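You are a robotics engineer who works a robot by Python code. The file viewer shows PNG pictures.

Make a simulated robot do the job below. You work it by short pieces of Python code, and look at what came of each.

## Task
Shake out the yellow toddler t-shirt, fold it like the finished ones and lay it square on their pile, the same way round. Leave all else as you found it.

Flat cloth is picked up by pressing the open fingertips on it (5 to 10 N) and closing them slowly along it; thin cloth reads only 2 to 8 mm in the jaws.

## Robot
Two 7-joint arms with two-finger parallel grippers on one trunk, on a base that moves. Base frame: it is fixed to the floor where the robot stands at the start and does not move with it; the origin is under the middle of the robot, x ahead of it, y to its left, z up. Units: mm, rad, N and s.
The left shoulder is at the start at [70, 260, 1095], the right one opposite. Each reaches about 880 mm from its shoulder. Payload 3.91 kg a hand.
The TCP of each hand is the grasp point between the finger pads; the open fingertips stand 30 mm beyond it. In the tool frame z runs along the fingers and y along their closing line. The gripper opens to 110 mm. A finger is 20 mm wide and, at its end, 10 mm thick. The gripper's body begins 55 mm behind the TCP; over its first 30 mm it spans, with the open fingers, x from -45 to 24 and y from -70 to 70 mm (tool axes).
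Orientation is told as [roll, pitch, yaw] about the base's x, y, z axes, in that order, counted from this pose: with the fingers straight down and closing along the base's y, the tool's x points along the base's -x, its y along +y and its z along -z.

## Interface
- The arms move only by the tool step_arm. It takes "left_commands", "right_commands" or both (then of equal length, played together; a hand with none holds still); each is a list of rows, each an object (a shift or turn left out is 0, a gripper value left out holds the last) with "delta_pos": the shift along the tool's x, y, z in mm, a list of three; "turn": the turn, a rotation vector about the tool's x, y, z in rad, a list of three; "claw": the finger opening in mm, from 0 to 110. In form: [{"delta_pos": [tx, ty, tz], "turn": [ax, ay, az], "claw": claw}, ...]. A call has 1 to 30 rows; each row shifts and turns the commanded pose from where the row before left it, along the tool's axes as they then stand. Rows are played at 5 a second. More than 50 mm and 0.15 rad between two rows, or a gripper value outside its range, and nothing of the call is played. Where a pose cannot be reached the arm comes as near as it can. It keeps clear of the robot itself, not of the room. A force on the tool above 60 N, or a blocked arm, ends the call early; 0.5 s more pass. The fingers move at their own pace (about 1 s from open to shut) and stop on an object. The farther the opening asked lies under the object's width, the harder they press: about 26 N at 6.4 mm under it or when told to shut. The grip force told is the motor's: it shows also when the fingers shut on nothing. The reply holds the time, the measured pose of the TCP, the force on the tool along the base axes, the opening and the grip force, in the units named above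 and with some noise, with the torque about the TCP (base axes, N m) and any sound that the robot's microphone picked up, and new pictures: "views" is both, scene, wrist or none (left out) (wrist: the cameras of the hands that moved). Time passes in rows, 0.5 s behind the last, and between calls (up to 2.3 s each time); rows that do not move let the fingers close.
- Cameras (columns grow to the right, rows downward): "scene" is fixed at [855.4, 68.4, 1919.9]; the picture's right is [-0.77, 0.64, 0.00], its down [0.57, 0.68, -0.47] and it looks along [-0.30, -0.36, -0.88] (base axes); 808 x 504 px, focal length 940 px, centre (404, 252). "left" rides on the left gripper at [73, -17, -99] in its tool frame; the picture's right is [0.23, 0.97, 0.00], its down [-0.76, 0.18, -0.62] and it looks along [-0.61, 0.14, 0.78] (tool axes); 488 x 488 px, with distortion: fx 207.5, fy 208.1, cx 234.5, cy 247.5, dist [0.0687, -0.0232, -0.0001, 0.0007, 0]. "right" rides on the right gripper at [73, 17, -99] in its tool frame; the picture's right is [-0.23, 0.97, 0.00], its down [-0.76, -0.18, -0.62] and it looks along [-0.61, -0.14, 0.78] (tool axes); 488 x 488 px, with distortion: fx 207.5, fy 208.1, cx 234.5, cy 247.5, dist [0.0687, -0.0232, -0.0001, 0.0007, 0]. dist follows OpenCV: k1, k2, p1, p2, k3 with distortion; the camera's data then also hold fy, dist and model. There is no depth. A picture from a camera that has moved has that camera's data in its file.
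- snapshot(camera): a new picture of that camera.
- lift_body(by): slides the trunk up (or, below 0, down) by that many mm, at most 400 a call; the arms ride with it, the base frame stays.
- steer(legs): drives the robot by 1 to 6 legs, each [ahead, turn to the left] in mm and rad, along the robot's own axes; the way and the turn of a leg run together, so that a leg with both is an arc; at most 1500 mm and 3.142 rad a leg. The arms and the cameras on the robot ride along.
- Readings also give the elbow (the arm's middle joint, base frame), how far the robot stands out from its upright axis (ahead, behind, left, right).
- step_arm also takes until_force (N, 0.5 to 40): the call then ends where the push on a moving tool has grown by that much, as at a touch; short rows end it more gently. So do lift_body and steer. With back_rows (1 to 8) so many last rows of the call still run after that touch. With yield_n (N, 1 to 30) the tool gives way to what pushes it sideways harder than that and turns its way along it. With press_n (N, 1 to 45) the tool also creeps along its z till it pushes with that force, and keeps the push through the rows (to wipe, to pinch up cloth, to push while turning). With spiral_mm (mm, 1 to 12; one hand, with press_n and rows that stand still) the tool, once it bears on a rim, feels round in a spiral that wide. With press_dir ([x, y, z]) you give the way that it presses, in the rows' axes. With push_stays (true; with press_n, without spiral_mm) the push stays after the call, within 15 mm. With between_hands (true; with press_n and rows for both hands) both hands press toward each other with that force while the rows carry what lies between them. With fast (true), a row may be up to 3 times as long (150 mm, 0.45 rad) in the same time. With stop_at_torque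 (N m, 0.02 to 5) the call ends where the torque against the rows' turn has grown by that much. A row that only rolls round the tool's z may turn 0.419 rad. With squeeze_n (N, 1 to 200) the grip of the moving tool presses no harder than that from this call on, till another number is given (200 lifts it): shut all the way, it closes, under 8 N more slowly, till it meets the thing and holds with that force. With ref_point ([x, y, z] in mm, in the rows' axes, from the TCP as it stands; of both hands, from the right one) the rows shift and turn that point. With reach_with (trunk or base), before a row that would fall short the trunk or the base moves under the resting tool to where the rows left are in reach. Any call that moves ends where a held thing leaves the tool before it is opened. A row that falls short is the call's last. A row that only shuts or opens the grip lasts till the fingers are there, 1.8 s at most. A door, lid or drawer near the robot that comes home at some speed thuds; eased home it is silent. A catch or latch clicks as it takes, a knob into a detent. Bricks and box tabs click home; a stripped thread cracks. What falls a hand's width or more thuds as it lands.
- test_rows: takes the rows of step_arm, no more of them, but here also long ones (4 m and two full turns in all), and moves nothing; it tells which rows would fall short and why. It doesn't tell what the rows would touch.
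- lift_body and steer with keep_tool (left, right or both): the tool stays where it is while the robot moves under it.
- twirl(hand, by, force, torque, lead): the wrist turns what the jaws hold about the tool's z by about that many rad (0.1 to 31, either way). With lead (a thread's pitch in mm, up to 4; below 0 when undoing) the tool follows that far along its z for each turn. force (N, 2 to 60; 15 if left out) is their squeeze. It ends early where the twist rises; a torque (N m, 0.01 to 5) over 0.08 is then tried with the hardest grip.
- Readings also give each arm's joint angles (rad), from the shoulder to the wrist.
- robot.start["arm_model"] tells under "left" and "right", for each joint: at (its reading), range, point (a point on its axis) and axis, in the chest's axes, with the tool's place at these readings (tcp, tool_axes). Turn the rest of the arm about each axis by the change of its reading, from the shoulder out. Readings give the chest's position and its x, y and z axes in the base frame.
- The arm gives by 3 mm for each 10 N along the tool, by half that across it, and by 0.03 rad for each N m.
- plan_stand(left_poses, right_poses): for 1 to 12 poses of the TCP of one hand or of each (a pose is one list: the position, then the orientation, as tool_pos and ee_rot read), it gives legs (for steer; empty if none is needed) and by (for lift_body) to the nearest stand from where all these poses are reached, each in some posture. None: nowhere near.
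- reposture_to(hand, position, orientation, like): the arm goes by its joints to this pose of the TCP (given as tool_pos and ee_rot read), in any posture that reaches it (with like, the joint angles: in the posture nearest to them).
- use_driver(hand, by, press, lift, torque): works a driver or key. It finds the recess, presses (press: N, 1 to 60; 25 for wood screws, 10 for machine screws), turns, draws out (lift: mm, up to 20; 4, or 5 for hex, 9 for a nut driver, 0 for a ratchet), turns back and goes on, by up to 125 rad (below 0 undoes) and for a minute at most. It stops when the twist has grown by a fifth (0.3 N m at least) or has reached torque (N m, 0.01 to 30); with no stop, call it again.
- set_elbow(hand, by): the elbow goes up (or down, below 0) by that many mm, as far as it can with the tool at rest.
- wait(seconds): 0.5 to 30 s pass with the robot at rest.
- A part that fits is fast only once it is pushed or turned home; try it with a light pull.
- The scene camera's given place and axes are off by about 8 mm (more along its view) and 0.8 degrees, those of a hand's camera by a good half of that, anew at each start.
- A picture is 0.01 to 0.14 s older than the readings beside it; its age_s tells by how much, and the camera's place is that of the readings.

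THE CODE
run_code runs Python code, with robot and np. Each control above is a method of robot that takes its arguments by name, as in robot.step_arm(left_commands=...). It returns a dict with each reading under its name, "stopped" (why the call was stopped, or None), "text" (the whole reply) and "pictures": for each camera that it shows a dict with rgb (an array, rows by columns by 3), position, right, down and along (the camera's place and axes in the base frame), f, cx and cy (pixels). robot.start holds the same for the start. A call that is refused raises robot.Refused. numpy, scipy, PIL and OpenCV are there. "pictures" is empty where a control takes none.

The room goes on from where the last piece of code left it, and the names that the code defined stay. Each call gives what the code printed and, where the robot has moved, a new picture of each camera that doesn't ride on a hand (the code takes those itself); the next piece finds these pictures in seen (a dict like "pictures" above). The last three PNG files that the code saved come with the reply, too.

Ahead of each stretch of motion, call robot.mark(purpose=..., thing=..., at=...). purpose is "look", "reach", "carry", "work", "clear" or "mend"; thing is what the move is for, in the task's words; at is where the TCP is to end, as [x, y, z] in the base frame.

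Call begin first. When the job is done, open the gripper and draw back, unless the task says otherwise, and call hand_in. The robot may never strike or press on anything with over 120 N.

Request:
begin()

```text
The code runs in /workdir/runs/start0.
clock: 0.0
left_tool_pos: [386.7, -1.9, 964.5]
left_ee_rot: [0.0, 0.0, 0.0]
left_wrist_force: [0.0, 0.0, 0.0]
left_torque: [0.0, 0.0, 0.0]
left_width: 109.9
left_grasp_force: 0.0
left_joint angles: [2.471, -0.115, -2.178, 2.039, -0.559, 0.525, -2.566]
left_elbow: [316.0, 191.0, 1376.0]
right_tool_pos: [424.1, -473.7, 1041.6]
right_ee_rot: [-0.002, 0.0, 0.0]
right_wrist_force: [0.0, 0.0, 0.0]
right_torque: [0.0, 0.0, 0.0]
right_width: 109.9
right_grasp_force: 0.0
right_joint angles: [-0.295, 2.377, 0.264, 1.923, -1.129, 0.656, 2.311]
right_elbow: [180.0, -516.0, 1353.0]
trunk travel left (down, up): [-605.0, 335.0]
robot x, y, heading: [-2.2, -0.6, 0.001]
stands out: [480.0, 280.0, 320.0, 600.0]
chest position: [0.1, -0.3, 1095.1]
chest axes: [[1.0, 0.0, -0.0001], [0.0, 1.0, 0.0002], [0.0001, -0.0002, 1.0]]
at 0 s; pictures: scene
```

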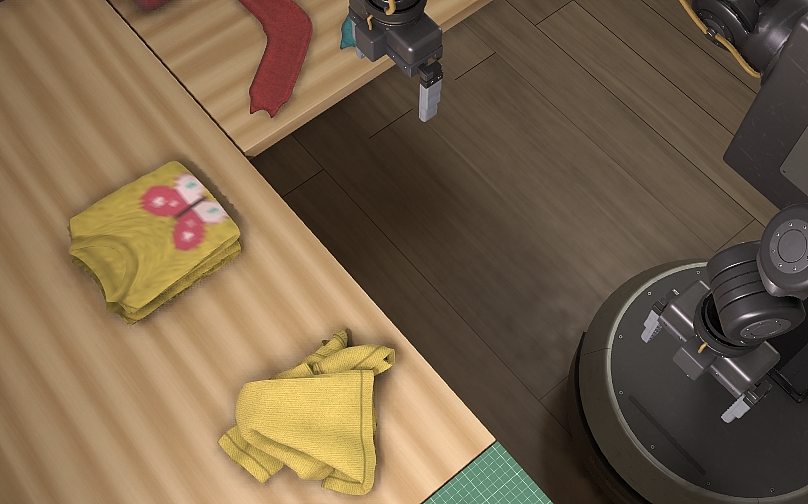

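```python
from PIL import Image
import cv2, json
print(robot.start.keys())
for k,v in robot.start.items():
    if k not in('pictures',): print(k, v)
p=robot.start['pictures']['scene']
print({k:v for k,v in p.items() if k!='rgb'})
sn={}
for c in ['scene','left','right']:
    r=robot.snapshot(camera=c)
    sn[c]=r['pictures'][c]
    print(c,{k:v for k,v in sn[c].items() if k!='rgb'})
Image.fromarray(sn['scene']['rgb']).resize((1616,1008),Image.LANCZOS).save('s.png')
Image.fromarray(sn['left']['rgb']).resize((976,976),Image.LANCZOS).save('l.png')
Image.fromarray(sn['right']['rgb']).resize((976,976),Image.LANCZOS).save('r.png')
```

```text
dict_keys(['stopped', 'text', 'clock', 'left_tool_pos', 'left_ee_rot', 'left_wrist_force', 'left_torque', 'left_width', 'left_grasp_force', 'left_joint angles', 'left_elbow', 'right_tool_pos', 'right_ee_rot', 'right_wrist_force', 'right_torque', 'right_width', 'right_grasp_force', 'right_joint angles', 'right_elbow', 'trunk travel left (down, up)', 'robot x, y, heading', 'stands out', 'chest position', 'chest axes', 'pictures', 'arm_model'])
stopped None
text clock: 0.0
left_tool_pos: [386.7, -1.9, 964.5]
left_ee_rot: [0.0, 0.0, 0.0]
left_wrist_force: [0.0, 0.0, 0.0]
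left_torque: [0.0, 0.0, 0.0]
left_width: 109.9
left_grasp_force: 0.0
left_joint angles: [2.471, -0.115, -2.178, 2.039, -0.559, 0.525, -2.566]
left_elbow: [316.0, 191.0, 1376.0]
right_tool_pos: [424.1, -473.7, 1041.6]
right_ee_rot: [-0.002, 0.0, 0.0]
right_wrist_force: [0.0, 0.0, 0.0]
right_torque: [0.0, 0.0, 0.0]
right_width: 109.9
right_grasp_force: 0.0
right_joint angles: [-0.295, 2.377, 0.264, 1.923, -1.129, 0.656, 2.311]
right_elbow: [180.0, -516.0, 1353.0]
trunk travel left (down, up): [-605.0, 335.0]
robot x, y, heading: [-2.2, -0.6, 0.001]
stands out: [480.0, 280.0, 320.0, 600.0]
chest position: [0.1, -0.3, 1095.1]
chest axes: [[1.0, 0.0, -0.0001], [0.0, 1.0, 0.0002], [0.0001, -0.0002, 1.0]]
clock 0.0
left_tool_pos [386.7, -1.9, 964.5]
left_ee_rot [0.0, 0.0, 0.0]
left_wrist_force [0.0, 0.0, 0.0]
left_torque [0.0, 0.0, 0.0]
left_width 109.9
left_grasp_force 0.0
left_joint angles [2.471, -0.115, -2.178, 2.039, -0.559, 0.525, -2.566]
left_elbow [316.0, 191.0, 1376.0]
right_tool_pos [424.1, -473.7, 1041.6]
right_ee_rot [-0.002, 0.0, 0.0]
right_wrist_force [0.0, 0.0, 0.0]
right_torque [0.0, 0.0, 0.0]
right_width 109.9
right_grasp_force 0.0
right_joint angles [-0.295, 2.377, 0.264, 1.923, -1.129, 0.656, 2.311]
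right_elbow [180.0, -516.0, 1353.0]
trunk travel left (down, up) [-605.0, 335.0]
robot x, y, heading [-2.2, -0.6, 0.001]
stands out [480.0, 280.0, 320.0, 600.0]
chest position [0.1, -0.3, 1095.1]
chest axes [[1.0, 0.0, -0.0001], [0.0, 1.0, 0.0002], [0.0001, -0.0002, 1.0]]
arm_model {'left': {'at': [2.47104, -0.11589, -2.17817, 2.03767, -0.55798, 0.52604, -2.56616], 'range': [[-1.15192, 2.96706], [-0.40143, 2.56563], [-2.56563, 2.56563], [0.03491, 2.51327], [-1.46608, 1.46608], [-2.00713, 2.00713], [-3.00197, 3.00197]], 'point': [[69.9, 188.0, 0.0], [69.9, 260.4, 0.0], [139.9, 247.3, 88.4], [315.5, 191.4, 281.2], [353.9, 19.8, 126.6], [386.6, -1.4, 59.5], [386.5, -1.4, 4.5]], 'axis': [[0.0, -1.0, 0.0002], [-0.7835, 0.0001, 0.6214], [-0.6172, 0.1155, -0.7783], [0.6844, 0.5668, -0.4586], [-0.7259, 0.4703, -0.5019], [0.5441, 0.839, -0.0007], [0.0005, 0.0005, 1.0]], 'slides': [False, False, False, False, False, False, False], 'tcp': [386.5, -1.5, -130.5], 'tool_axes': [[-1.0, 0.0, 0.0005], [0.0, 1.0, -0.0005], [-0.0005, -0.0005, -1.0]]}, 'right': {'at': [-0.29479, 2.37661, 0.26337, 1.92283, -1.1287, 0.65589, 2.31012], 'range': [[-1.15192, 2.96706], [-0.40143, 2.56563], [-2.56563, 2.56563], [0.03491, 2.51327], [-1.46608, 1.46608], [-2.00713, 2.00713], [-3.00197, 3.00197]], 'point': [[69.9, -187.5, 0.1], [69.9, -259.9, 0.1], [93.6, -338.5, 78.5], [179.4, -516.1, 258.0], [391.9, -437.9, 198.2], [423.7, -473.0, 136.9], [423.7, -473.0, 81.9]], 'axis': [[0.0, -1.0, 0.0002], [-0.9569, 0.0001, 0.2905], [0.2095, -0.6924, 0.6904], [-0.0549, 0.6966, 0.7153], [0.5333, -0.5852, 0.6109], [0.7395, 0.6732, -0.0007], [0.0004, -0.0014, -1.0]], 'slides': [False, False, False, False, False, False, False], 'tcp': [423.8, -473.2, -53.1], 'tool_axes': [[-1.0, 0.0009, -0.0004], [0.0009, 1.0, -0.0014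], [0.0004, -0.0014, -1.0]]}}
{'position': array([ 855.4,   68.4, 1919.9]), 'right': array([-0.7683,  0.6401,  0.    ]), 'down': array([ 0.566 ,  0.6793, -0.4671]), 'along': array([-0.299 , -0.3589, -0.8842]), 'f': 940.5, 'cx': 404.0, 'cy': 252.0, 'age_s': 0.104}
scene {'position': array([ 855.4,   68.4, 1919.9]), 'right': array([-0.7683,  0.6401,  0.    ]), 'down': array([ 0.566 ,  0.6793, -0.4671]), 'along': array([-0.299 , -0.3589, -0.8842]), 'f': 940.5, 'cx': 404.0, 'cy': 252.0, 'age_s': 0.104}
left {'position': array([ 313.8,  -19.3, 1063.4]), 'right': array([-0.2273,  0.9738, -0.0015]), 'down': array([0.7612, 0.1786, 0.6235]), 'along': array([ 0.6074,  0.1406, -0.7818]), 'f': 207.5, 'cx': 234.5, 'cy': 247.5, 'fy': 208.1, 'dist': array([ 0.0687, -0.0232, -0.0001,  0.0007,  0.    ]), 'model': 'radial', 'age_s': 0.028}
right {'position': array([ 351.4, -456.5, 1140.6]), 'right': array([ 0.2278,  0.9737, -0.0017]), 'down': array([ 0.7606, -0.1769,  0.6247]), 'along': array([ 0.608 , -0.1436, -0.7808]), 'f': 207.5, 'cx': 234.5, 'cy': 247.5, 'fy': 208.1, 'dist': array([ 0.0687, -0.0232, -0.0001,  0.0007,  0.    ]), 'model': 'radial', 'age_s': 0.045}
at 0 s; pictures: s.png, l.png, r.png
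```

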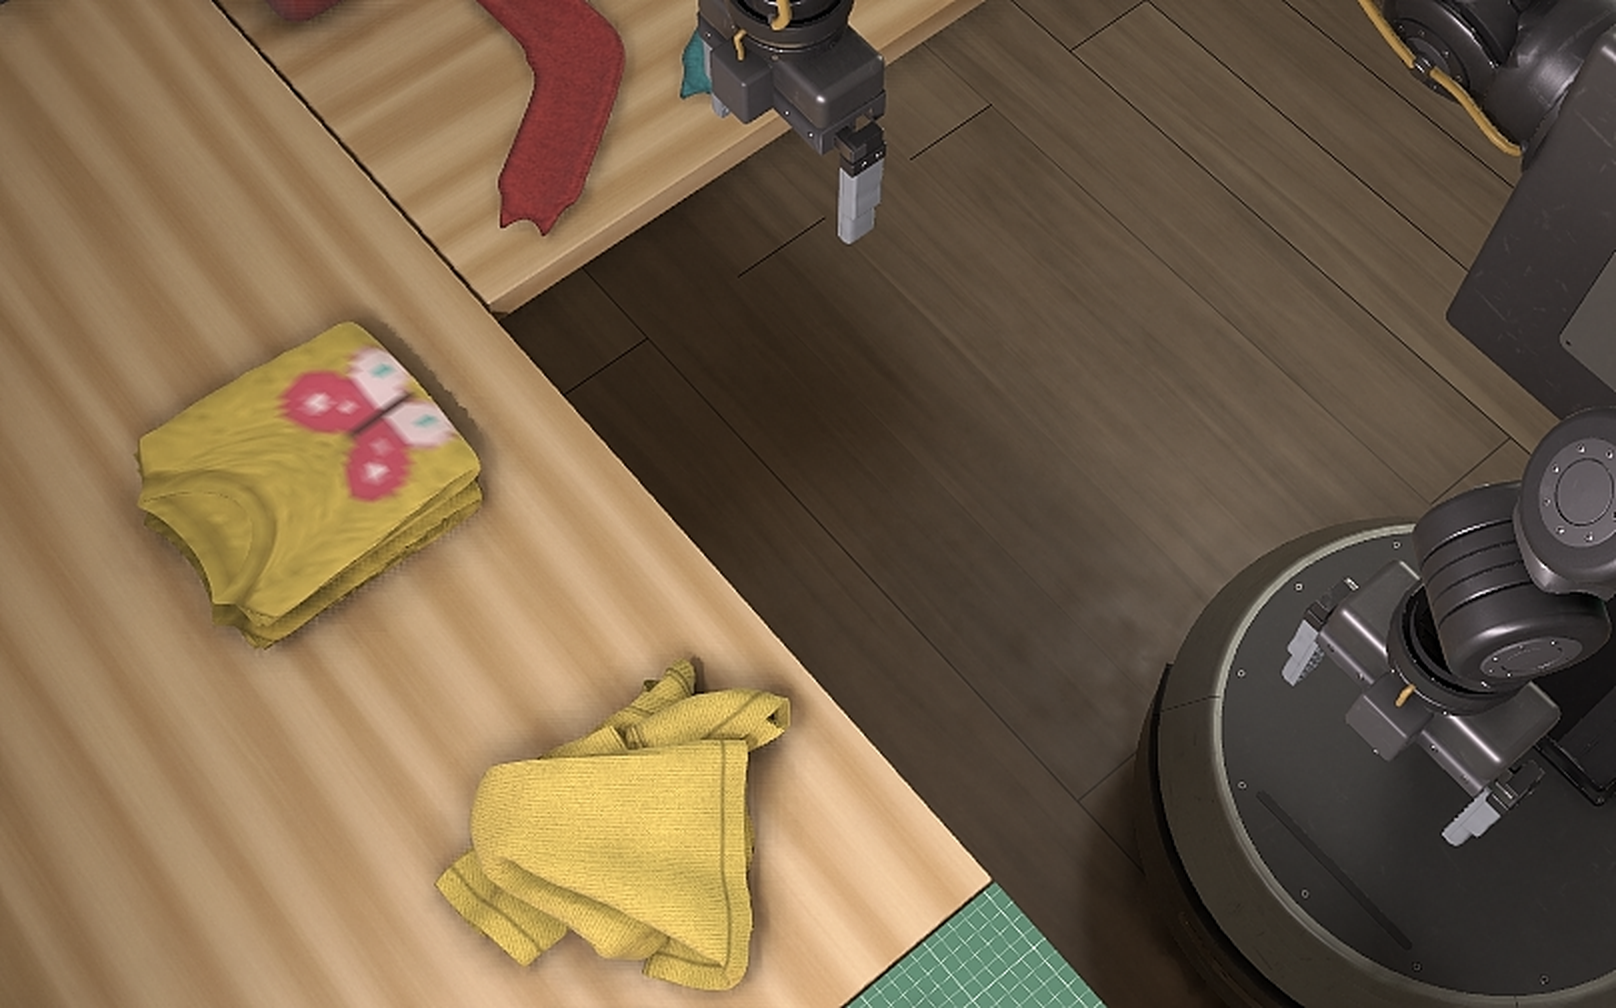

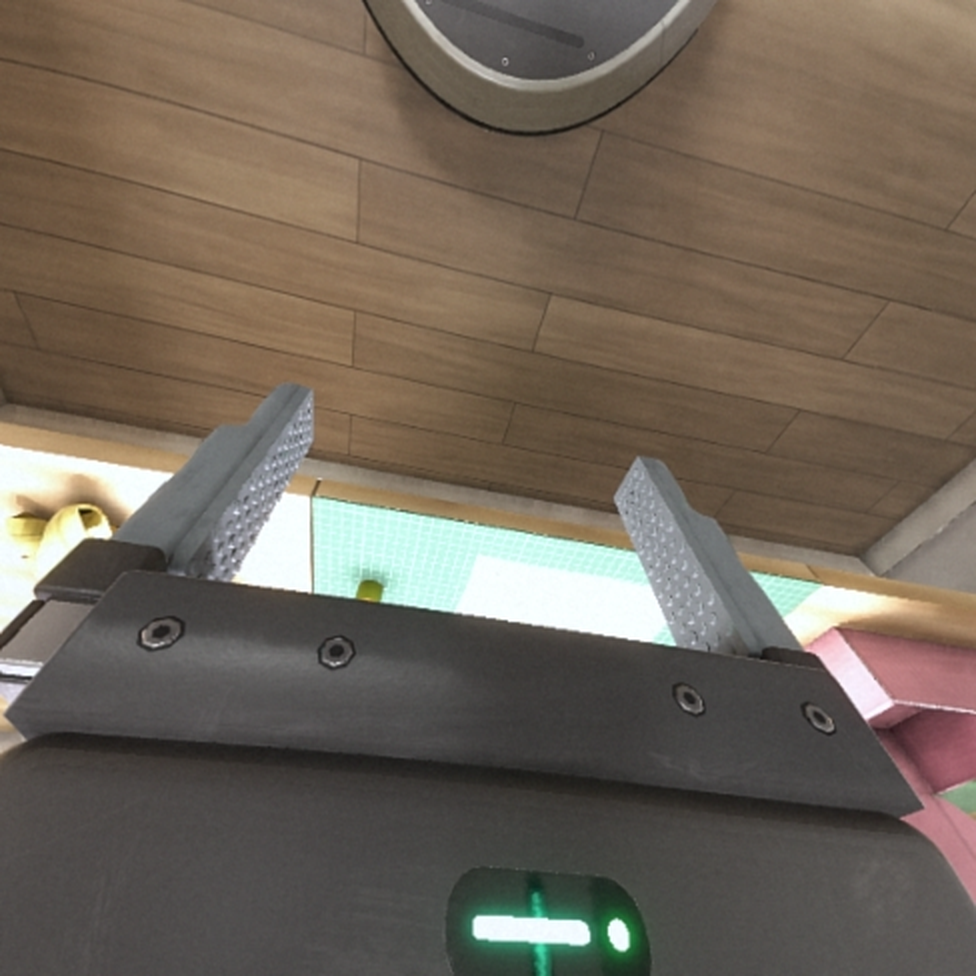

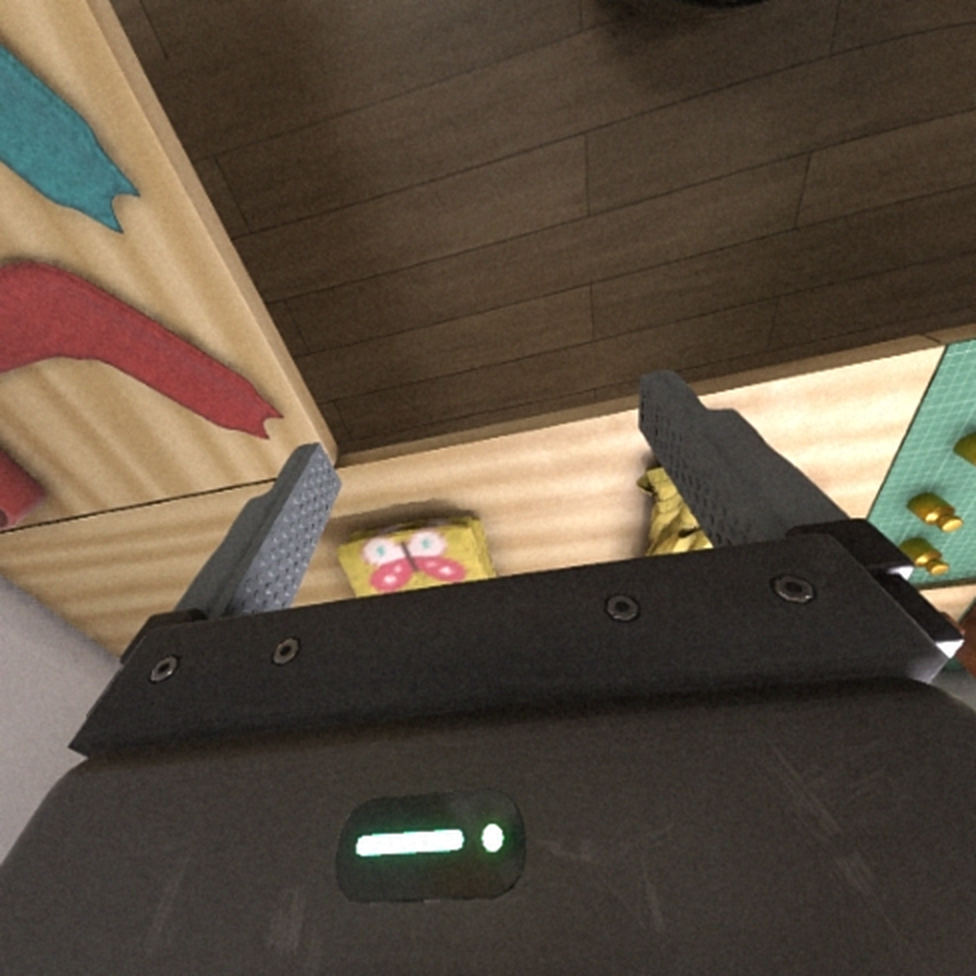

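```python
from scipy.spatial.transform import Rotation as Rot
def ray(p,u,v):
    if 'dist' in p:
        K=np.array([[p['f'],0,p['cx']],[0,p['fy'],p['cy']],[0,0,1]])
        x,y=cv2.undistortPoints(np.array([[[u,v]]],float),K,np.array(p['dist']))[0,0]
    else:
        x=(u-p['cx'])/p['f']; y=(v-p['cy'])/p['f']
    d=np.array(p['along'])+x*np.array(p['right'])+y*np.array(p['down'])
    return np.array(p['position'],float), d/np.linalg.norm(d)
def onz(p,u,v,z):
    o,d=ray(p,u,v); return o+d*(z-o[2])/d[2]
def tri(*rs):
    A=np.zeros((3,3));b=np.zeros(3)
    for o,d in rs:
        M=np.eye(3)-np.outer(d,d);A+=M;b+=M@o
    X=np.linalg.solve(A,b)
    return X,[np.linalg.norm(np.cross(X-o,d)) for o,d in rs]
def proj(p,X):
    X=np.asarray(X,float); D=X-np.array(p['position'])
    z=D@np.array(p['along']); x=D@np.array(p['right'])/z; y=D@np.array(p['down'])/z
    if 'dist' in p:
        k1,k2,p1,p2,k3=p['dist']; r2=x*x+y*y; s=1+k1*r2+k2*r2*r2
        x,y=x*s+2*p1*x*y+p2*(r2+2*x*x), y*s+p1*(r2+2*y*y)+2*p2*x*y
        bad=(z<=0)|(r2>3.2)
        return np.where(bad,-1e3,p['cx']+p['f']*x), np.where(bad,-1e3,p['cy']+p['fy']*y)
    return p['cx']+p['f']*x, p['cy']+p['f']*y
S,Rr,L=sn['scene'],sn['right'],sn['left']
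for a,b in [((991,881),(945,346)),((544,236),(268,438)),((503,226),(284,418)),((493,310),(325,470)),((680,97),(121,232)),((385,372),(380,551)),((427,421),(427,544))]:
    print(tri(ray(S,a[0]/2-.25,a[1]/2-.25),ray(Rr,b[0]/2-.25,b[1]/2-.25)))
print(tri(ray(S,991/2,881/2),ray(L,313/2,496/2)))
print(tri(ray(Rr,945/2,346/2),ray(L,313/2,496/2)))
```

```text
(array([ 557.10749676, -117.25113259,  795.56250833]), [np.float64(1.2088880836258191), np.float64(1.208888083625881)])
(array([ 492.56499903, -662.90890315,  830.18463581]), [np.float64(3.067774968691363), np.float64(3.0677749686914386)])
(array([ 500.14335701, -687.82907184,  793.44278598]), [np.float64(18.599304908077006), np.float64(18.599304908076824)])
(array([ 550.0069525 , -648.90913467,  803.6980511 ]), [np.float64(0.7579414347182908), np.float64(0.75794143471828)])
(array([ 341.31086368, -690.59998066,  824.38369918]), [np.float64(8.365669886647673), np.float64(8.365669886647664)])
(array([ 644.04572634, -627.56542353,  834.64462244]), [np.float64(5.301341365287929), np.float64(5.3013413652877235)])
(array([ 643.86237199, -575.70306324,  836.91118358]), [np.float64(5.8254012106575574), np.float64(5.8254012106573905)])
(array([ 556.48459256, -106.87823507,  791.43407308]), [np.float64(9.845963662000745), np.float64(9.845963662000742)])
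(array([ 568.56159437, -100.59195833,  777.89052669]), [np.float64(0.5031239294664811), np.float64(0.5031239294665065)])
at 0 s; pictures: none, as the robot has not moved
```

```python
def top(p,z,x0=450,x1=1150,y0=-900,y1=100,s=1.4,grid=50,name=None):
    # picture: up = +x, left = +y
    H=int((x1-x0)*s);W=int((y1-y0)*s)
    xs=x1-(np.arange(H)+.5)/s; ys=y1-(np.arange(W)+.5)/s
    X=np.stack([np.repeat(xs[:,None],W,1),np.repeat(ys[None],H,0),np.full((H,W),z)],-1)
    u,v=proj(p,X)
    im=cv2.remap(p['rgb'],u.astype(np.float32),v.astype(np.float32),cv2.INTER_CUBIC)
    im=np.ascontiguousarray(im)
    if grid:
        ov=im.copy()
        for x in range(int(np.ceil(x0/grid)*grid),int(x1)+1,grid):
            r=int((x1-x)*s); cv2.line(ov,(0,r),(W,r),(0,0,255),1)
        for y in range(int(np.ceil(y0/grid)*grid),int(y1)+1,grid):
            c=int((y1-y)*s); cv2.line(ov,(c,0),(c,H),(0,0,255),1)
        im=cv2.addWeighted(ov,.3,im,.7,0)
        for x in range(int(np.ceil(x0/grid)*grid),int(x1)+1,grid):
            cv2.putText(im,str(x),(2,int((x1-x)*s)-2),0,.45,(255,255,255),1,cv2.LINE_AA)
        for y in range(int(np.ceil(y0/grid)*grid),int(y1)+1,grid):
            cv2.putText(im,str(y),(int((y1-y)*s)+2,H-4),0,.45,(255,255,255),1,cv2.LINE_AA)
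    if name: Image.fromarray(im).save(name)
    return im
top(S,800,x0=450,x1=1200,y0=-1000,y1=50,name='t.png')
def crop(p,u0,v0,u1,v1,k,name):
    Image.fromarray(p['rgb'][v0:v1,u0:u1]).resize((int((u1-u0)*k),int((v1-v0)*k)),Image.BICUBIC).save(name)
crop(S,50,145,260,340,5,'a.png'); crop(S,200,315,410,504,5,'b.png')
```

```text
at 0 s; pictures: t.png, a.png, b.png
```

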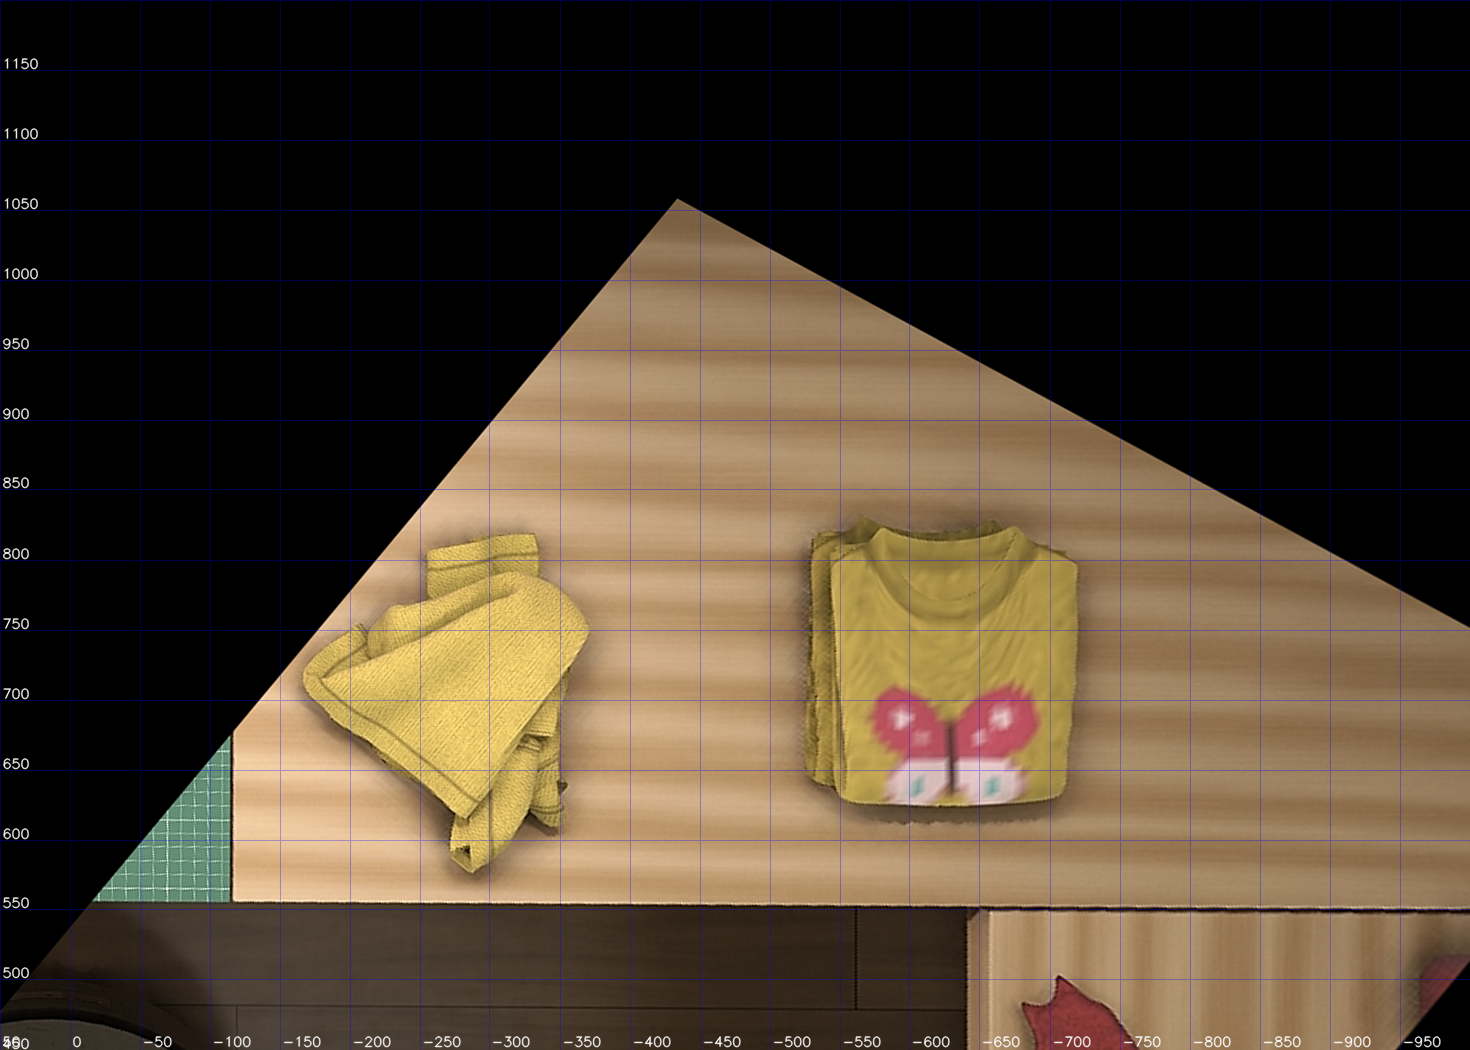

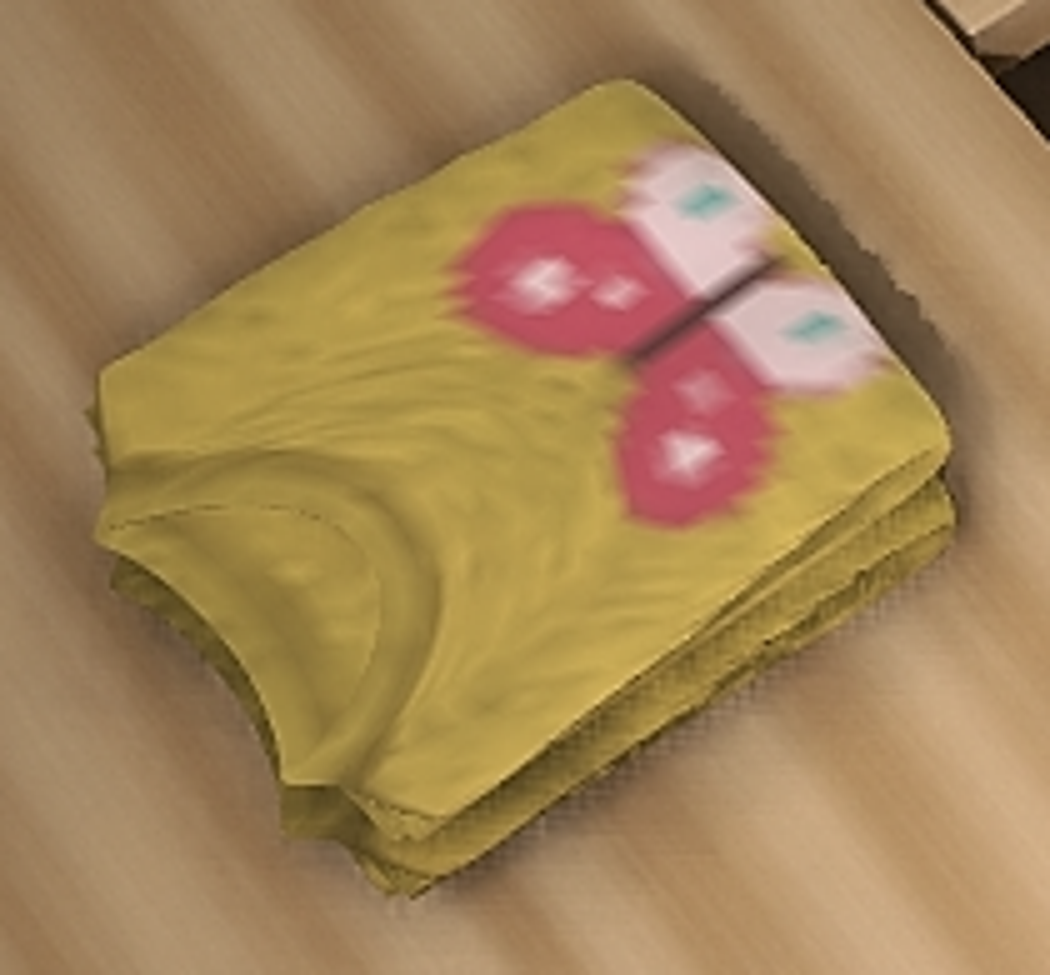

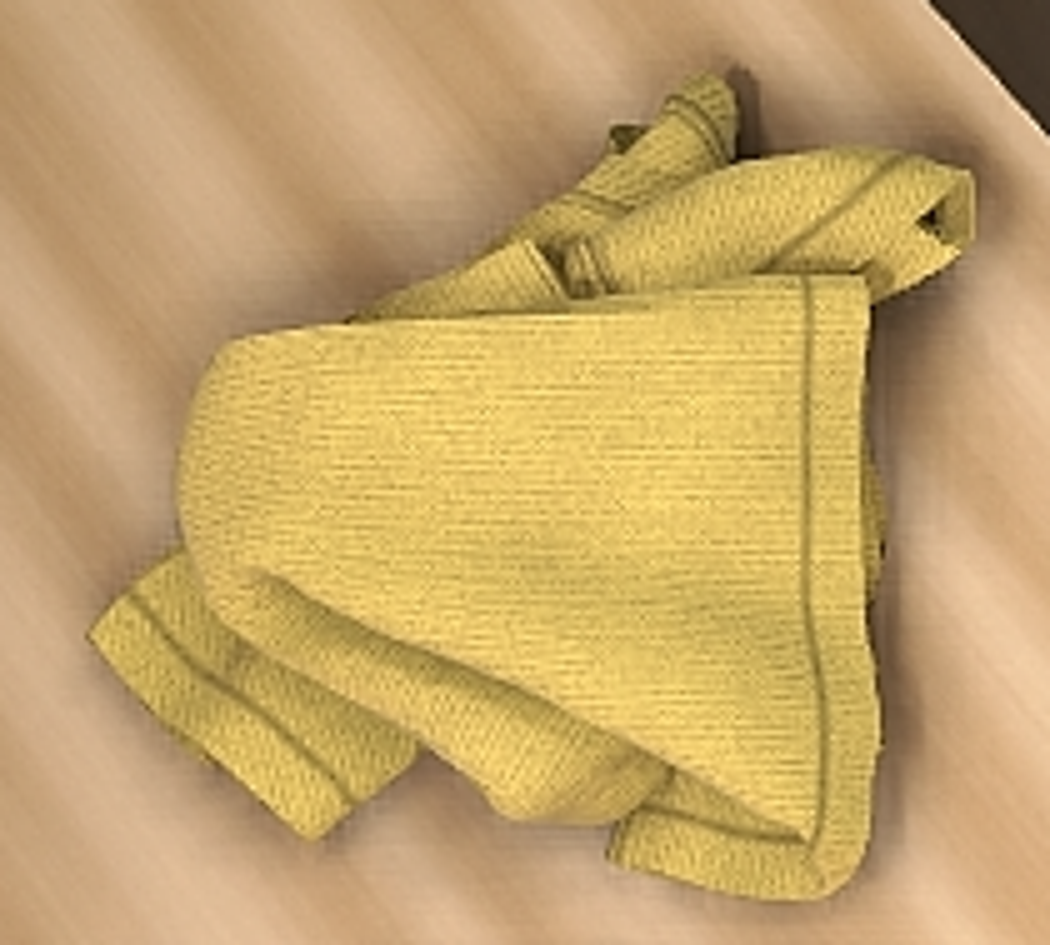

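```python
top(Rr,800,x0=0,x1=1300,y0=-1400,y1=400,s=.8,grid=100,name='a.png')
top(L,800,x0=0,x1=1300,y0=-600,y1=1200,s=.8,grid=100,name='b.png')
crop(L,0,220,110,310,9,'c.png')
print(onz(Rr,930/2,505/2,800),onz(Rr,915/2,550/2,800),onz(Rr,965/2,448/2,800),onz(L,370/2,590/2,800))
# base rim
for uv in [(1137,790),(1170,660),(1250,555),(1160,920)]:
    print([onz(S,uv[0]/2,uv[1]/2,z).round() for z in (50,200,300)])
```

```text
[735.56325876 -65.28070292 800.        ] [805.06849016 -53.99210136 800.        ] [666.09524754 -63.26358357 800.        ] [656.9495834  -39.76263905 800.        ]
[array([ 175., -213.,   50.]), array([ 230., -190.,  200.]), array([ 266., -175.,  300.])]
[array([  45., -295.,   50.]), array([ 110., -266.,  200.]), array([ 153., -246.,  300.])]
[array([-112., -328.,   50.]), array([ -35., -296.,  200.]), array([  17., -275.,  300.])]
[array([ 254., -100.,   50.]), array([302., -86., 200.]), array([334., -77., 300.])]
at 0 s; pictures: a.png, b.png, c.png
```

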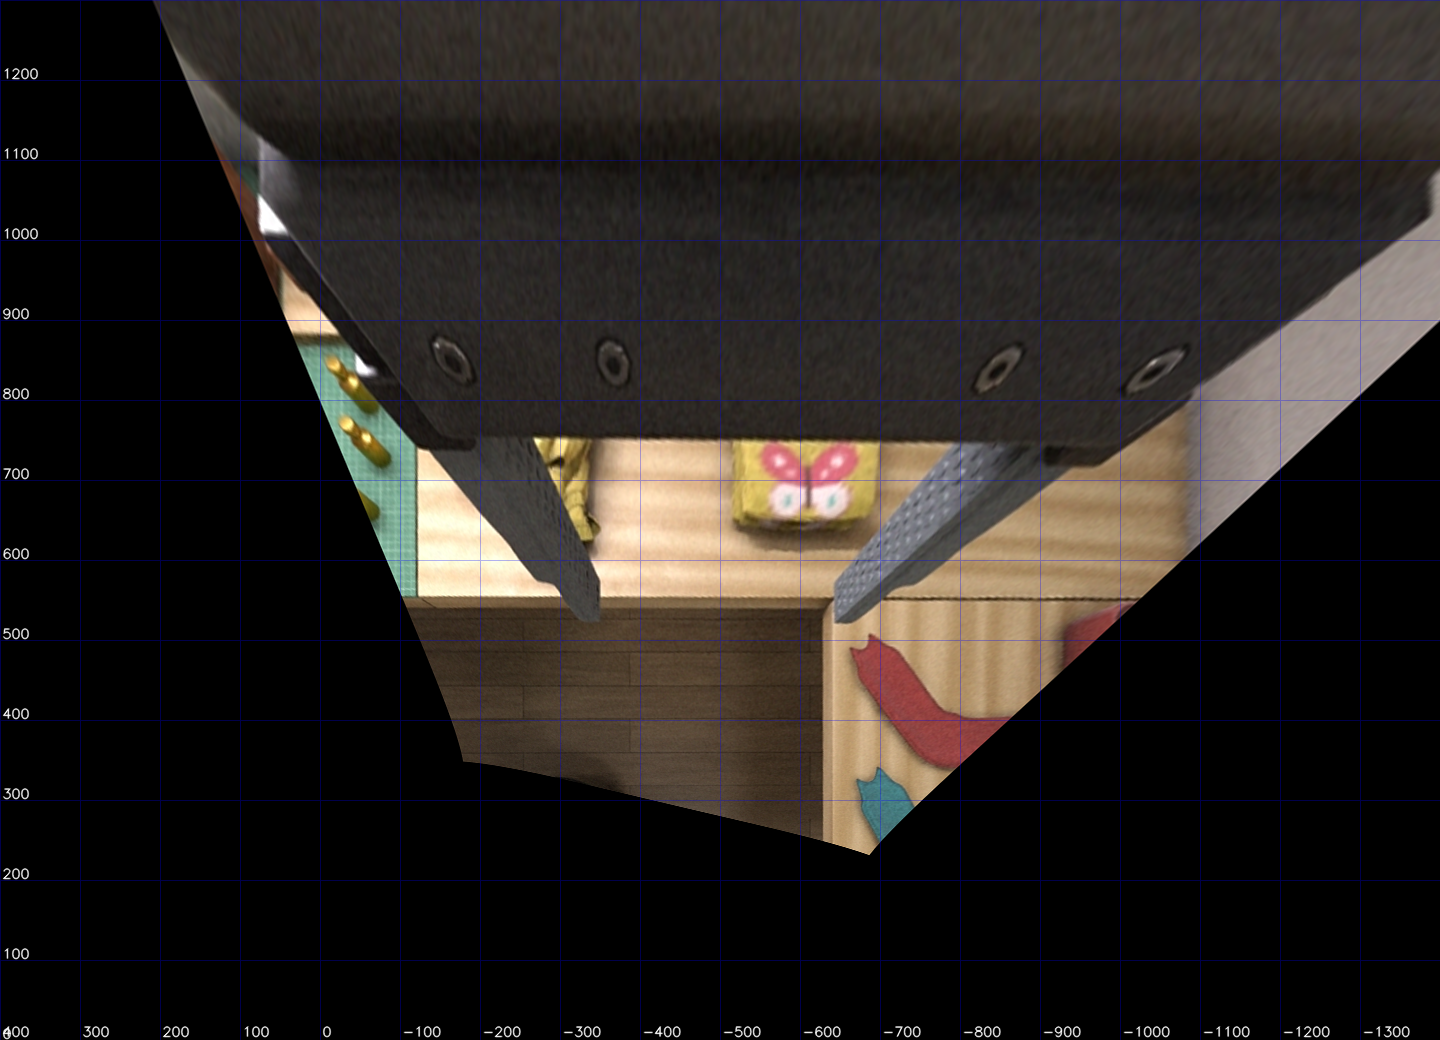

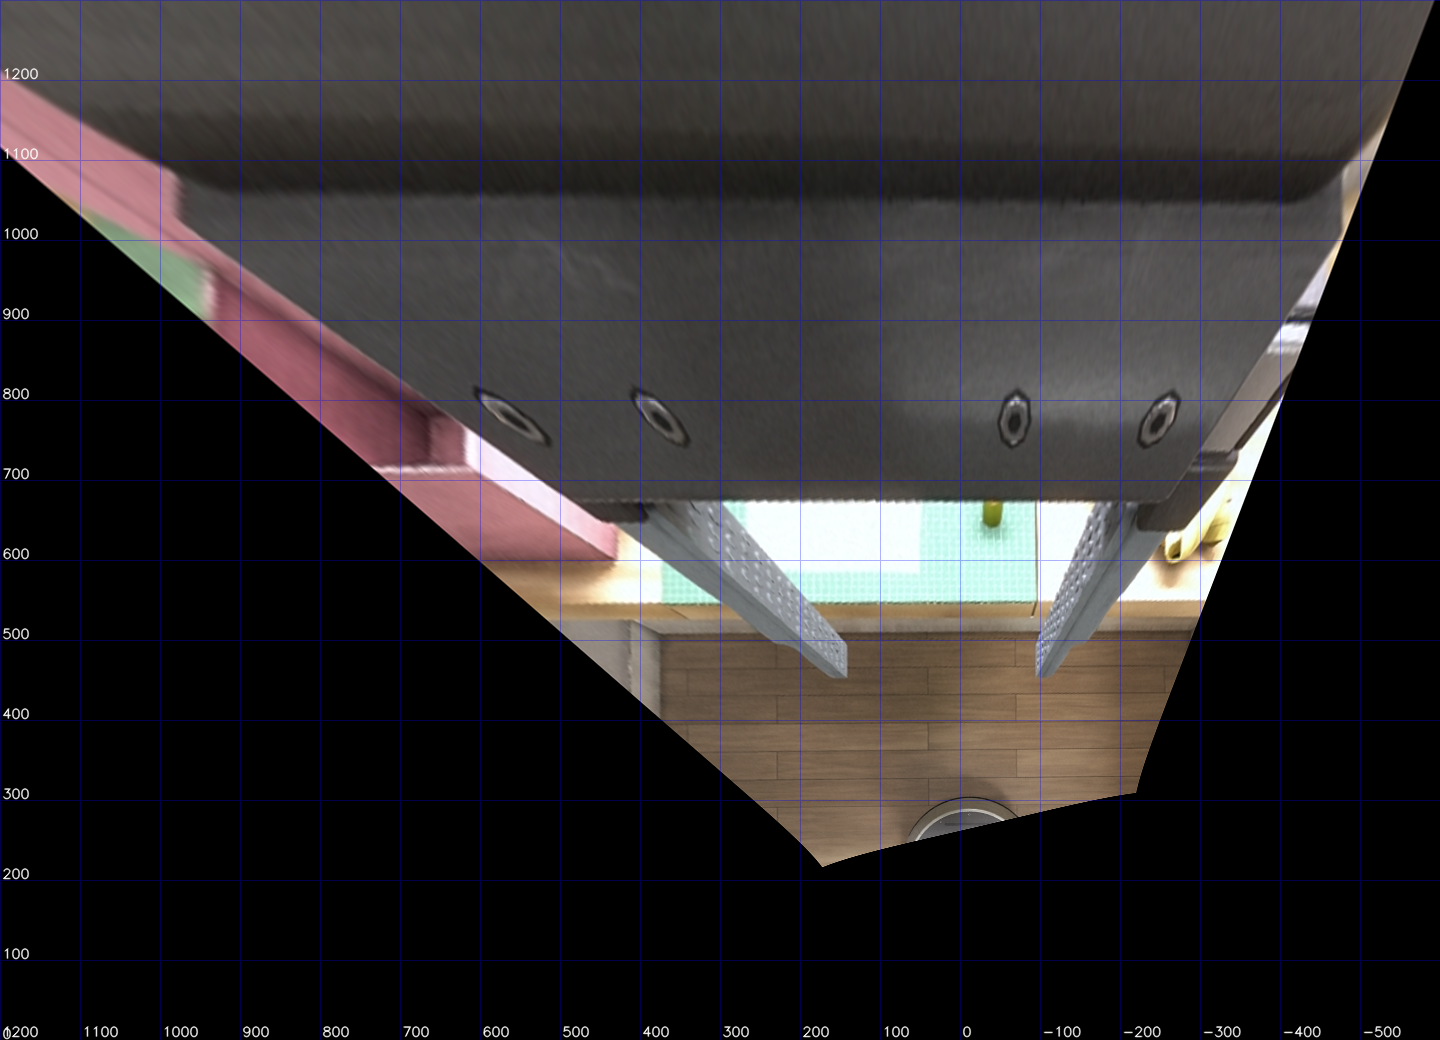

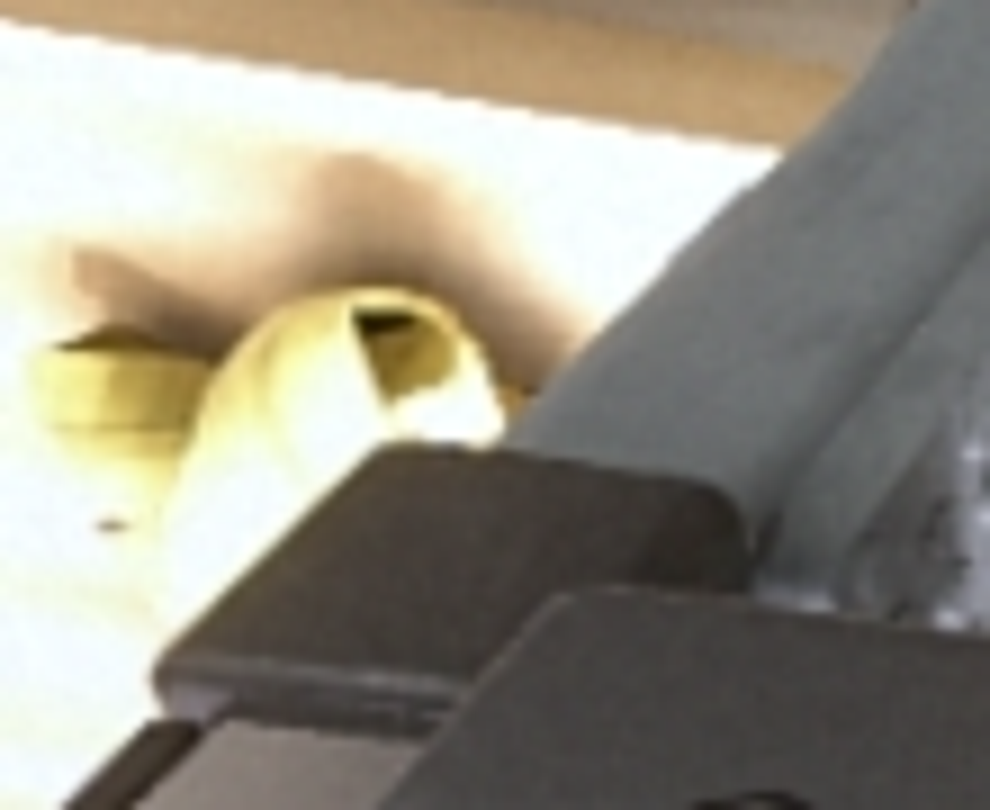

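```python
R0=np.diag([-1.,1,-1])
def Rof(rpy): return Rot.from_euler('xyz',rpy).as_matrix()@R0
def rpy(R): return Rot.from_matrix(R@R0).as_euler('xyz')
def Ry(yaw,pitch=0,roll=0): return Rof([roll,pitch,yaw])
st=dict(robot.start)
def upd(r,show=True):
    for k,v in r.items():
        if k not in('pictures',): st[k]=v
    if show:
        print('t',r.get('clock'),'stopped:',r.get('stopped'))
        for h in('left','right'):
            if h+'_tool_pos' in r: print(' ',h,r[h+'_tool_pos'],r[h+'_ee_rot'],'F',r[h+'_wrist_force'],'w',r[h+'_width'],'g',r[h+'_grasp_force'])
        known=('clock','left_','right_','trunk','robot x','stands','chest')
        for l in r['text'].split('\n'):
            if not l.startswith(known): print('  >',l)
    return r
def pose(h): return np.array(st[h+'_tool_pos'],float),Rof(st[h+'_ee_rot'])
def torows(h,poses,start=None):
    p,R=start if start is not None else pose(h); rows=[]
    for q in poses:
        P,Q=np.array(q[0],float),q[1]
        row={'delta_pos':[float(x) for x in R.T@(P-p)],'turn':[float(x) for x in Rot.from_matrix(R.T@Q).as_rotvec()]}
        if len(q)>2 and q[2] is not None: row['claw']=float(q[2])
        rows.append(row); p,R=P,Q
    return rows
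from scipy.interpolate import PchipInterpolator
def curve(h,wps,start=None):
    # wps: (pos,R or None,claw or None); returns f(s), s in 0..len(wps)
    p,R=start if start is not None else pose(h)
    Ps=[p];Rs=[R];Cs=[None]
    for w in wps:
        Ps.append(np.array(w[0],float)); Rs.append(w[1] if len(w)>1 and w[1] is not None else Rs[-1]); Cs.append(w[2] if len(w)>2 else None)
    return Ps,Rs,Cs
def plan(W,v=42,w=0.13,starts={}):
    # W: {hand: waypoints}, equal counts; shared timing; smooth through the waypoints
    C={h:curve(h,x,starts.get(h)) for h,x in W.items()}
    n=len(next(iter(W.values())))
    T=[0]
    for i in range(n):
        d=max(max(np.linalg.norm(c[0][i+1]-c[0][i])/v,Rot.from_matrix(c[1][i].T@c[1][i+1]).magnitude()/w) for c in C.values())
        T.append(T[-1]+max(d,.3))
    T=np.array(T); N=int(np.ceil(T[-1]))
    while True:
        ts=np.linspace(0,T[-1],N+1)[1:]; out={}; ok=True
        for h,(Ps,Rs,Cs) in C.items():
            f=PchipInterpolator(T,np.array(Ps)); L=[]
            for t in ts:
                i=min(np.searchsorted(T,t-1e-9)-1,n-1); a=(t-T[i])/(T[i+1]-T[i])
                Q=Rs[i]@Rot.from_rotvec(a*Rot.from_matrix(Rs[i].T@Rs[i+1]).as_rotvec()).as_matrix()
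                L.append((f(t),Q,Cs[i+1]))
            out[h]=torows(h,L,starts.get(h))
            if any(np.linalg.norm(r['delta_pos'])>49.5 or np.linalg.norm(r['turn'])>.148 for r in out[h]): ok=False
        if ok: return out
        N+=1
def test(rows):
    n=len(next(iter(rows.values())))
    r=robot.test_rows(**{h+'_commands':x[:30] for h,x in rows.items()}); print(n,'rows;',r['text']); return r
def play(rows,show=True,**kw):
    n=len(next(iter(rows.values())))
    for i in range(0,n,30):
        r=robot.step_arm(**{h+'_commands':x[i:i+30] for h,x in rows.items()},**kw)
        upd(r,show and (i+30>=n or r['stopped']))
        if r['stopped']: break
    return r
def snap(c): return robot.snapshot(camera=c)['pictures'][c]
def big(p,name,k=2): Image.fromarray(p['rgb']).resize((int(p['rgb'].shape[1]*k),int(p['rgb'].shape[0]*k)),Image.BICUBIC).save(name)
rows=plan({'left':[([440,150,1030],Ry(0),70)],'right':[([420,-130,1030],Ry(0),70)]})
test(rows)
```

```text
9 rows; right hand would fall short: row 6, 7, 8, 9 (row 6: joint 5, 7 at its end (1 is at the shoulder); short by 15.0 mm and 0.0 rad; another posture of the arm reaches the last pose; with reach_with the robot looks for a place from which the rows are in reach)
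at 0 s; pictures: scene
```

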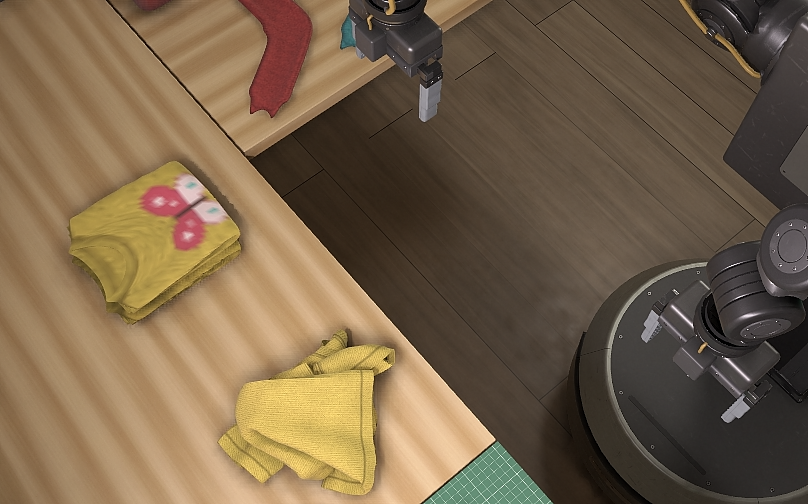

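```python
AM=robot.start['arm_model']
def rodr(a,t):
    K=np.array([[0,-a[2],a[1]],[a[2],0,-a[0]],[-a[1],a[0],0]]); return np.eye(3)+np.sin(t)*K+(1-np.cos(t))*K@K
MD={h:dict(at=np.array(m['at']),rg=np.array(m['range']),pt=np.array(m['point']),ax=np.array([np.array(a)/np.linalg.norm(a) for a in m['axis']]),tcp=np.array(m['tcp']),R=Rot.from_matrix(np.array(m['tool_axes']).T).as_matrix()) for h,m in AM.items()}
def fk(h,q):
    m=MD[h];R=np.eye(3);t=np.zeros(3);P=[];A=[]
    for i in range(7):
        P.append(R@m['pt'][i]+t);A.append(R@m['ax'][i])
        Q=rodr(m['ax'][i],q[i]-m['at'][i]); t=R@(m['pt'][i]-Q@m['pt'][i])+t; R=R@Q
    return R@m['tcp']+t,R@m['R'],np.array(P),np.array(A)
def ik(h,p,R,q0,it=60,center=0.0):
    m=MD[h];q=np.array(q0,float);lo,hi=m['rg'][:,0]+.03,m['rg'][:,1]-.03
    for k in range(it):
        x,Q,P,A=fk(h,q); e=np.r_[(p-x)/300,Rot.from_matrix(R@Q.T).as_rotvec()]
        if np.linalg.norm(e)<1e-3 and (center==0 or k>it//2): return q,True
        J=np.r_[np.cross(A,x-P).T/300,A.T]
        free=np.ones(7,bool)
        for _ in range(3):
            Jf=J*free; Ji=Jf.T@np.linalg.inv(Jf@Jf.T+1e-3*np.eye(6)); d=Ji@e
            if center and k<=it//2:
                u=(q-(lo+hi)/2)/((hi-lo)/2); d+=(np.eye(7)-Ji@Jf)@(-center*u**5*free)
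            bad=((q<=lo+1e-6)&(d<0))|((q>=hi-1e-6)&(d>0))
            if not (bad&free).any(): break
            free&=~bad
        d*=min(1,.4/max(np.abs(d).max(),1e-9)); q=np.clip(q+d,lo,hi)
    return q,np.linalg.norm(e)<5e-3
rng=np.random.default_rng(0)
def sols(h,p,R,n=40):
    out=[]
    for i in range(n):
        q,ok=ik(h,np.array(p,float),R,rng.uniform(MD[h]['rg'][:,0],MD[h]['rg'][:,1]),center=.3)
        if ok and all(np.abs(q-o).max()>.4 for o in out): out.append(q)
    return out
np.set_printoptions(precision=2,suppress=True,linewidth=160)
for h,p in(('left',[440,150,-65]),('right',[420,-130,-65]),('right',[420,-130,-265])):
  for yaw in (0,np.pi/2,-np.pi/2,np.pi):
    for q in sols(h,p,Ry(yaw),25):
        print(h,p,round(yaw,2),q,fk(h,q)[2][3].round())
```

```text
left [440, 150, -65] 0 [ 2.62  0.21 -2.41  2.07 -0.64  0.67 -2.97] [278. 318. 313.]
left [440, 150, -65] 1.57 [ 2.18  0.41 -1.69  2.02 -1.44  0.55 -1.52] [367. 384. 201.]
left [440, 150, -65] -1.57 [ 2.34  0.38 -1.94  2.04 -1.18  0.6   1.65] [338. 373. 244.]
left [440, 150, -65] 3.14 [ 2.34  0.38 -1.95  2.04 -1.18  0.6   0.08] [338. 373. 244.]
right [420, -130, -65] 0 [ 2.38  0.34 -1.95  2.1  -1.1   0.61 -2.95] [ 331. -358.  258.]
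right [420, -130, -65] 1.57 [ 2.34  0.35 -1.89  2.1  -1.16  0.6   1.75] [ 340. -362.  247.]
right [420, -130, -65] -1.57 [ 2.34  0.35 -1.9   2.1  -1.16  0.6  -1.39] [ 339. -361.  248.]
right [420, -130, -65] 3.14 [ 2.34  0.35 -1.89  2.1  -1.16  0.6   0.18] [ 339. -361.  248.]
right [420, -130, -265] 0 [ 1.9   0.29 -2.03  2.15 -1.1   0.07 -2.91] [ 426. -341.  105.]
right [420, -130, -265] 1.57 [ 1.87  0.3  -1.99  2.15 -1.15  0.06  1.8 ] [ 427. -346.   96.]
right [420, -130, -265] -1.57 [ 1.87  0.3  -1.99  2.15 -1.14  0.06 -1.34] [ 427. -345.   97.]
right [420, -130, -265] 3.14 [ 1.87  0.3  -1.99  2.15 -1.14  0.06  0.23] [ 427. -345.   97.]
at 0 s; pictures: none, as the robot has not moved
```

```python
qR=np.array(st['right_joint angles']);qL=np.array(st['left_joint angles'])
qB=np.array([2.34,0.35,-1.89,2.1,-1.16,0.6,0.18])
qA=qR.copy();qA[6]=0
for z in (-265,-400,0,200):
  print('z',z,'rows x=750..250, columns y=300..-400;  A now | B other')
  for x in range(750,200,-100):
    s=''
    for q0 in (qA,qB):
        for y in range(300,-401,-100):
            q,ok=ik('right',np.array([x,y,z],float),Ry(np.pi),q0,it=80)
            s+=('#' if ok and ((q[1]>1.57)==(q0[1]>1.57)) else 'x' if ok else '.')
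        s+='  |  '
    print(x,s)
```

```text
z -265 rows x=750..250, columns y=300..-400;  A now | B other
750 ........  |  ........  |  
650 ........  |  ...#####  |  
550 .......#  |  ...#####  |  
450 ......##  |  ..######  |  
350 ......##  |  ..######  |  
250 ........  |  ...#....  |  
z -400 rows x=750..250, columns y=300..-400;  A now | B other
750 ........  |  ........  |  
650 ........  |  ....####  |  
550 ........  |  ...#####  |  
450 ........  |  ..######  |  
350 ........  |  ..######  |  
250 ........  |  ...##..#  |  
z 0 rows x=750..250, columns y=300..-400;  A now | B other
750 ........  |  ........  |  
650 ........  |  ........  |  
550 ........  |  ...#####  |  
450 ......##  |  ..######  |  
350 ......##  |  ..#####.  |  
250 .......#  |  ..###...  |  
z 200 rows x=750..250, columns y=300..-400;  A now | B other
750 ........  |  ........  |  
650 ........  |  ........  |  
550 ........  |  ........  |  
450 ........  |  ..#.....  |  
350 ........  |  ........  |  
250 ........  |  ........  |
at 0 s; pictures: none, as the robot has not moved
```

```python
def Rt(yaw,fwd=0,left=0):
    # fingers down, turned by yaw, then leaned so that they point forward (fwd) and to the left (left)
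    return Rot.from_rotvec([left,-fwd,0]).as_matrix()@Ry(yaw)
PI=np.pi
robot.mark(purpose='reach',thing='yellow toddler t-shirt',at=[480,170,1070])
upd(robot.lift_body(by=140))
cz=st['chest position'][2]
Rq=Rt(PI,.25)
ql,ok1=ik('left',np.array([480,170,1070-cz]),Rq,[2.34,0.38,-1.95,2.04,-1.18,0.6,0.08],center=.3)
qr,ok2=ik('right',np.array([480,-110,1070-cz]),Rq,qB,center=.3)
print(ql,ok1,qr,ok2)
upd(robot.reposture_to(hand='left',position=[480,170,1070],orientation=[float(x) for x in rpy(Rq)],like=[float(x) for x in ql]))
robot.mark(purpose='reach',thing='yellow toddler t-shirt',at=[480,-110,1070])
upd(robot.reposture_to(hand='right',position=[480,-110,1070],orientation=[float(x) for x in rpy(Rq)],like=[float(x) for x in qr]))
print(st['text'])
```

```text
t 2.3 stopped: None
  left [387.1, -2.1, 1103.8] [0.0, 0.002, 0.0] F [-0.2, 0.2, 0.2] w 109.9 g 0.1
  right [424.1, -474.4, 1180.3] [0.0, 0.002, 0.0] F [0.5, 0.2, -0.2] w 109.9 g 0.0
[ 2.12  0.42 -1.99  2.17 -1.18  0.06  0.14] True [ 2.12  0.25 -1.97  2.1  -1.15  0.09  0.24] True
t 5.8 stopped: None
  left [480.2, 169.9, 1069.7] [-0.002, 0.253, -3.142] F [0.0, -0.4, -0.3] w 109.9 g 0.0
  right [424.4, -473.7, 1181.6] [0.0, 0.0, 0.0] F [0.0, 0.0, -0.1] w 109.9 g 0.1
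t 11.1 stopped: None
  left [480.0, 170.3, 1069.8] [0.0, 0.253, 3.142] F [0.1, -0.3, 0.0] w 109.9 g 0.1
  right [480.3, -110.1, 1069.8] [0.002, 0.251, -3.14] F [-0.8, 0.1, -0.2] w 109.9 g 0.0
clock: 11.1
left_tool_pos: [480.0, 170.3, 1069.8]
left_ee_rot: [0.0, 0.253, 3.142]
left_wrist_force: [0.1, -0.3, 0.0]
left_torque: [0.03, 0.02, 0.01]
left_width: 109.9
left_grasp_force: 0.1
left_joint angles: [2.128, 0.415, -2.004, 2.176, -1.166, 0.059, 0.143]
left_elbow: [380.0, 387.0, 1413.0]
right_tool_pos: [480.3, -110.1, 1069.8]
right_ee_rot: [0.002, 0.251, -3.14]
right_wrist_force: [-0.8, 0.1, -0.2]
right_torque: [-0.01, -0.12, 0.0]
right_width: 109.9
right_grasp_force: 0.0
right_joint angles: [2.121, 0.25, -1.977, 2.098, -1.145, 0.091, 0.236]
right_elbow: [395.0, -326.0, 1420.0]
trunk travel left (down, up): [-745.0, 195.0]
robot x, y, heading: [-2.2, -0.6, 0.001]
stands out: [550.0, 280.0, 460.0, 400.0]
chest position: [0.2, 0.1, 1235.1]
chest axes: [[1.0, 0.0, -0.0002], [0.0, 1.0, -0.0001], [0.0002, 0.0001, 1.0]]
at 11 s; pictures: scene
```

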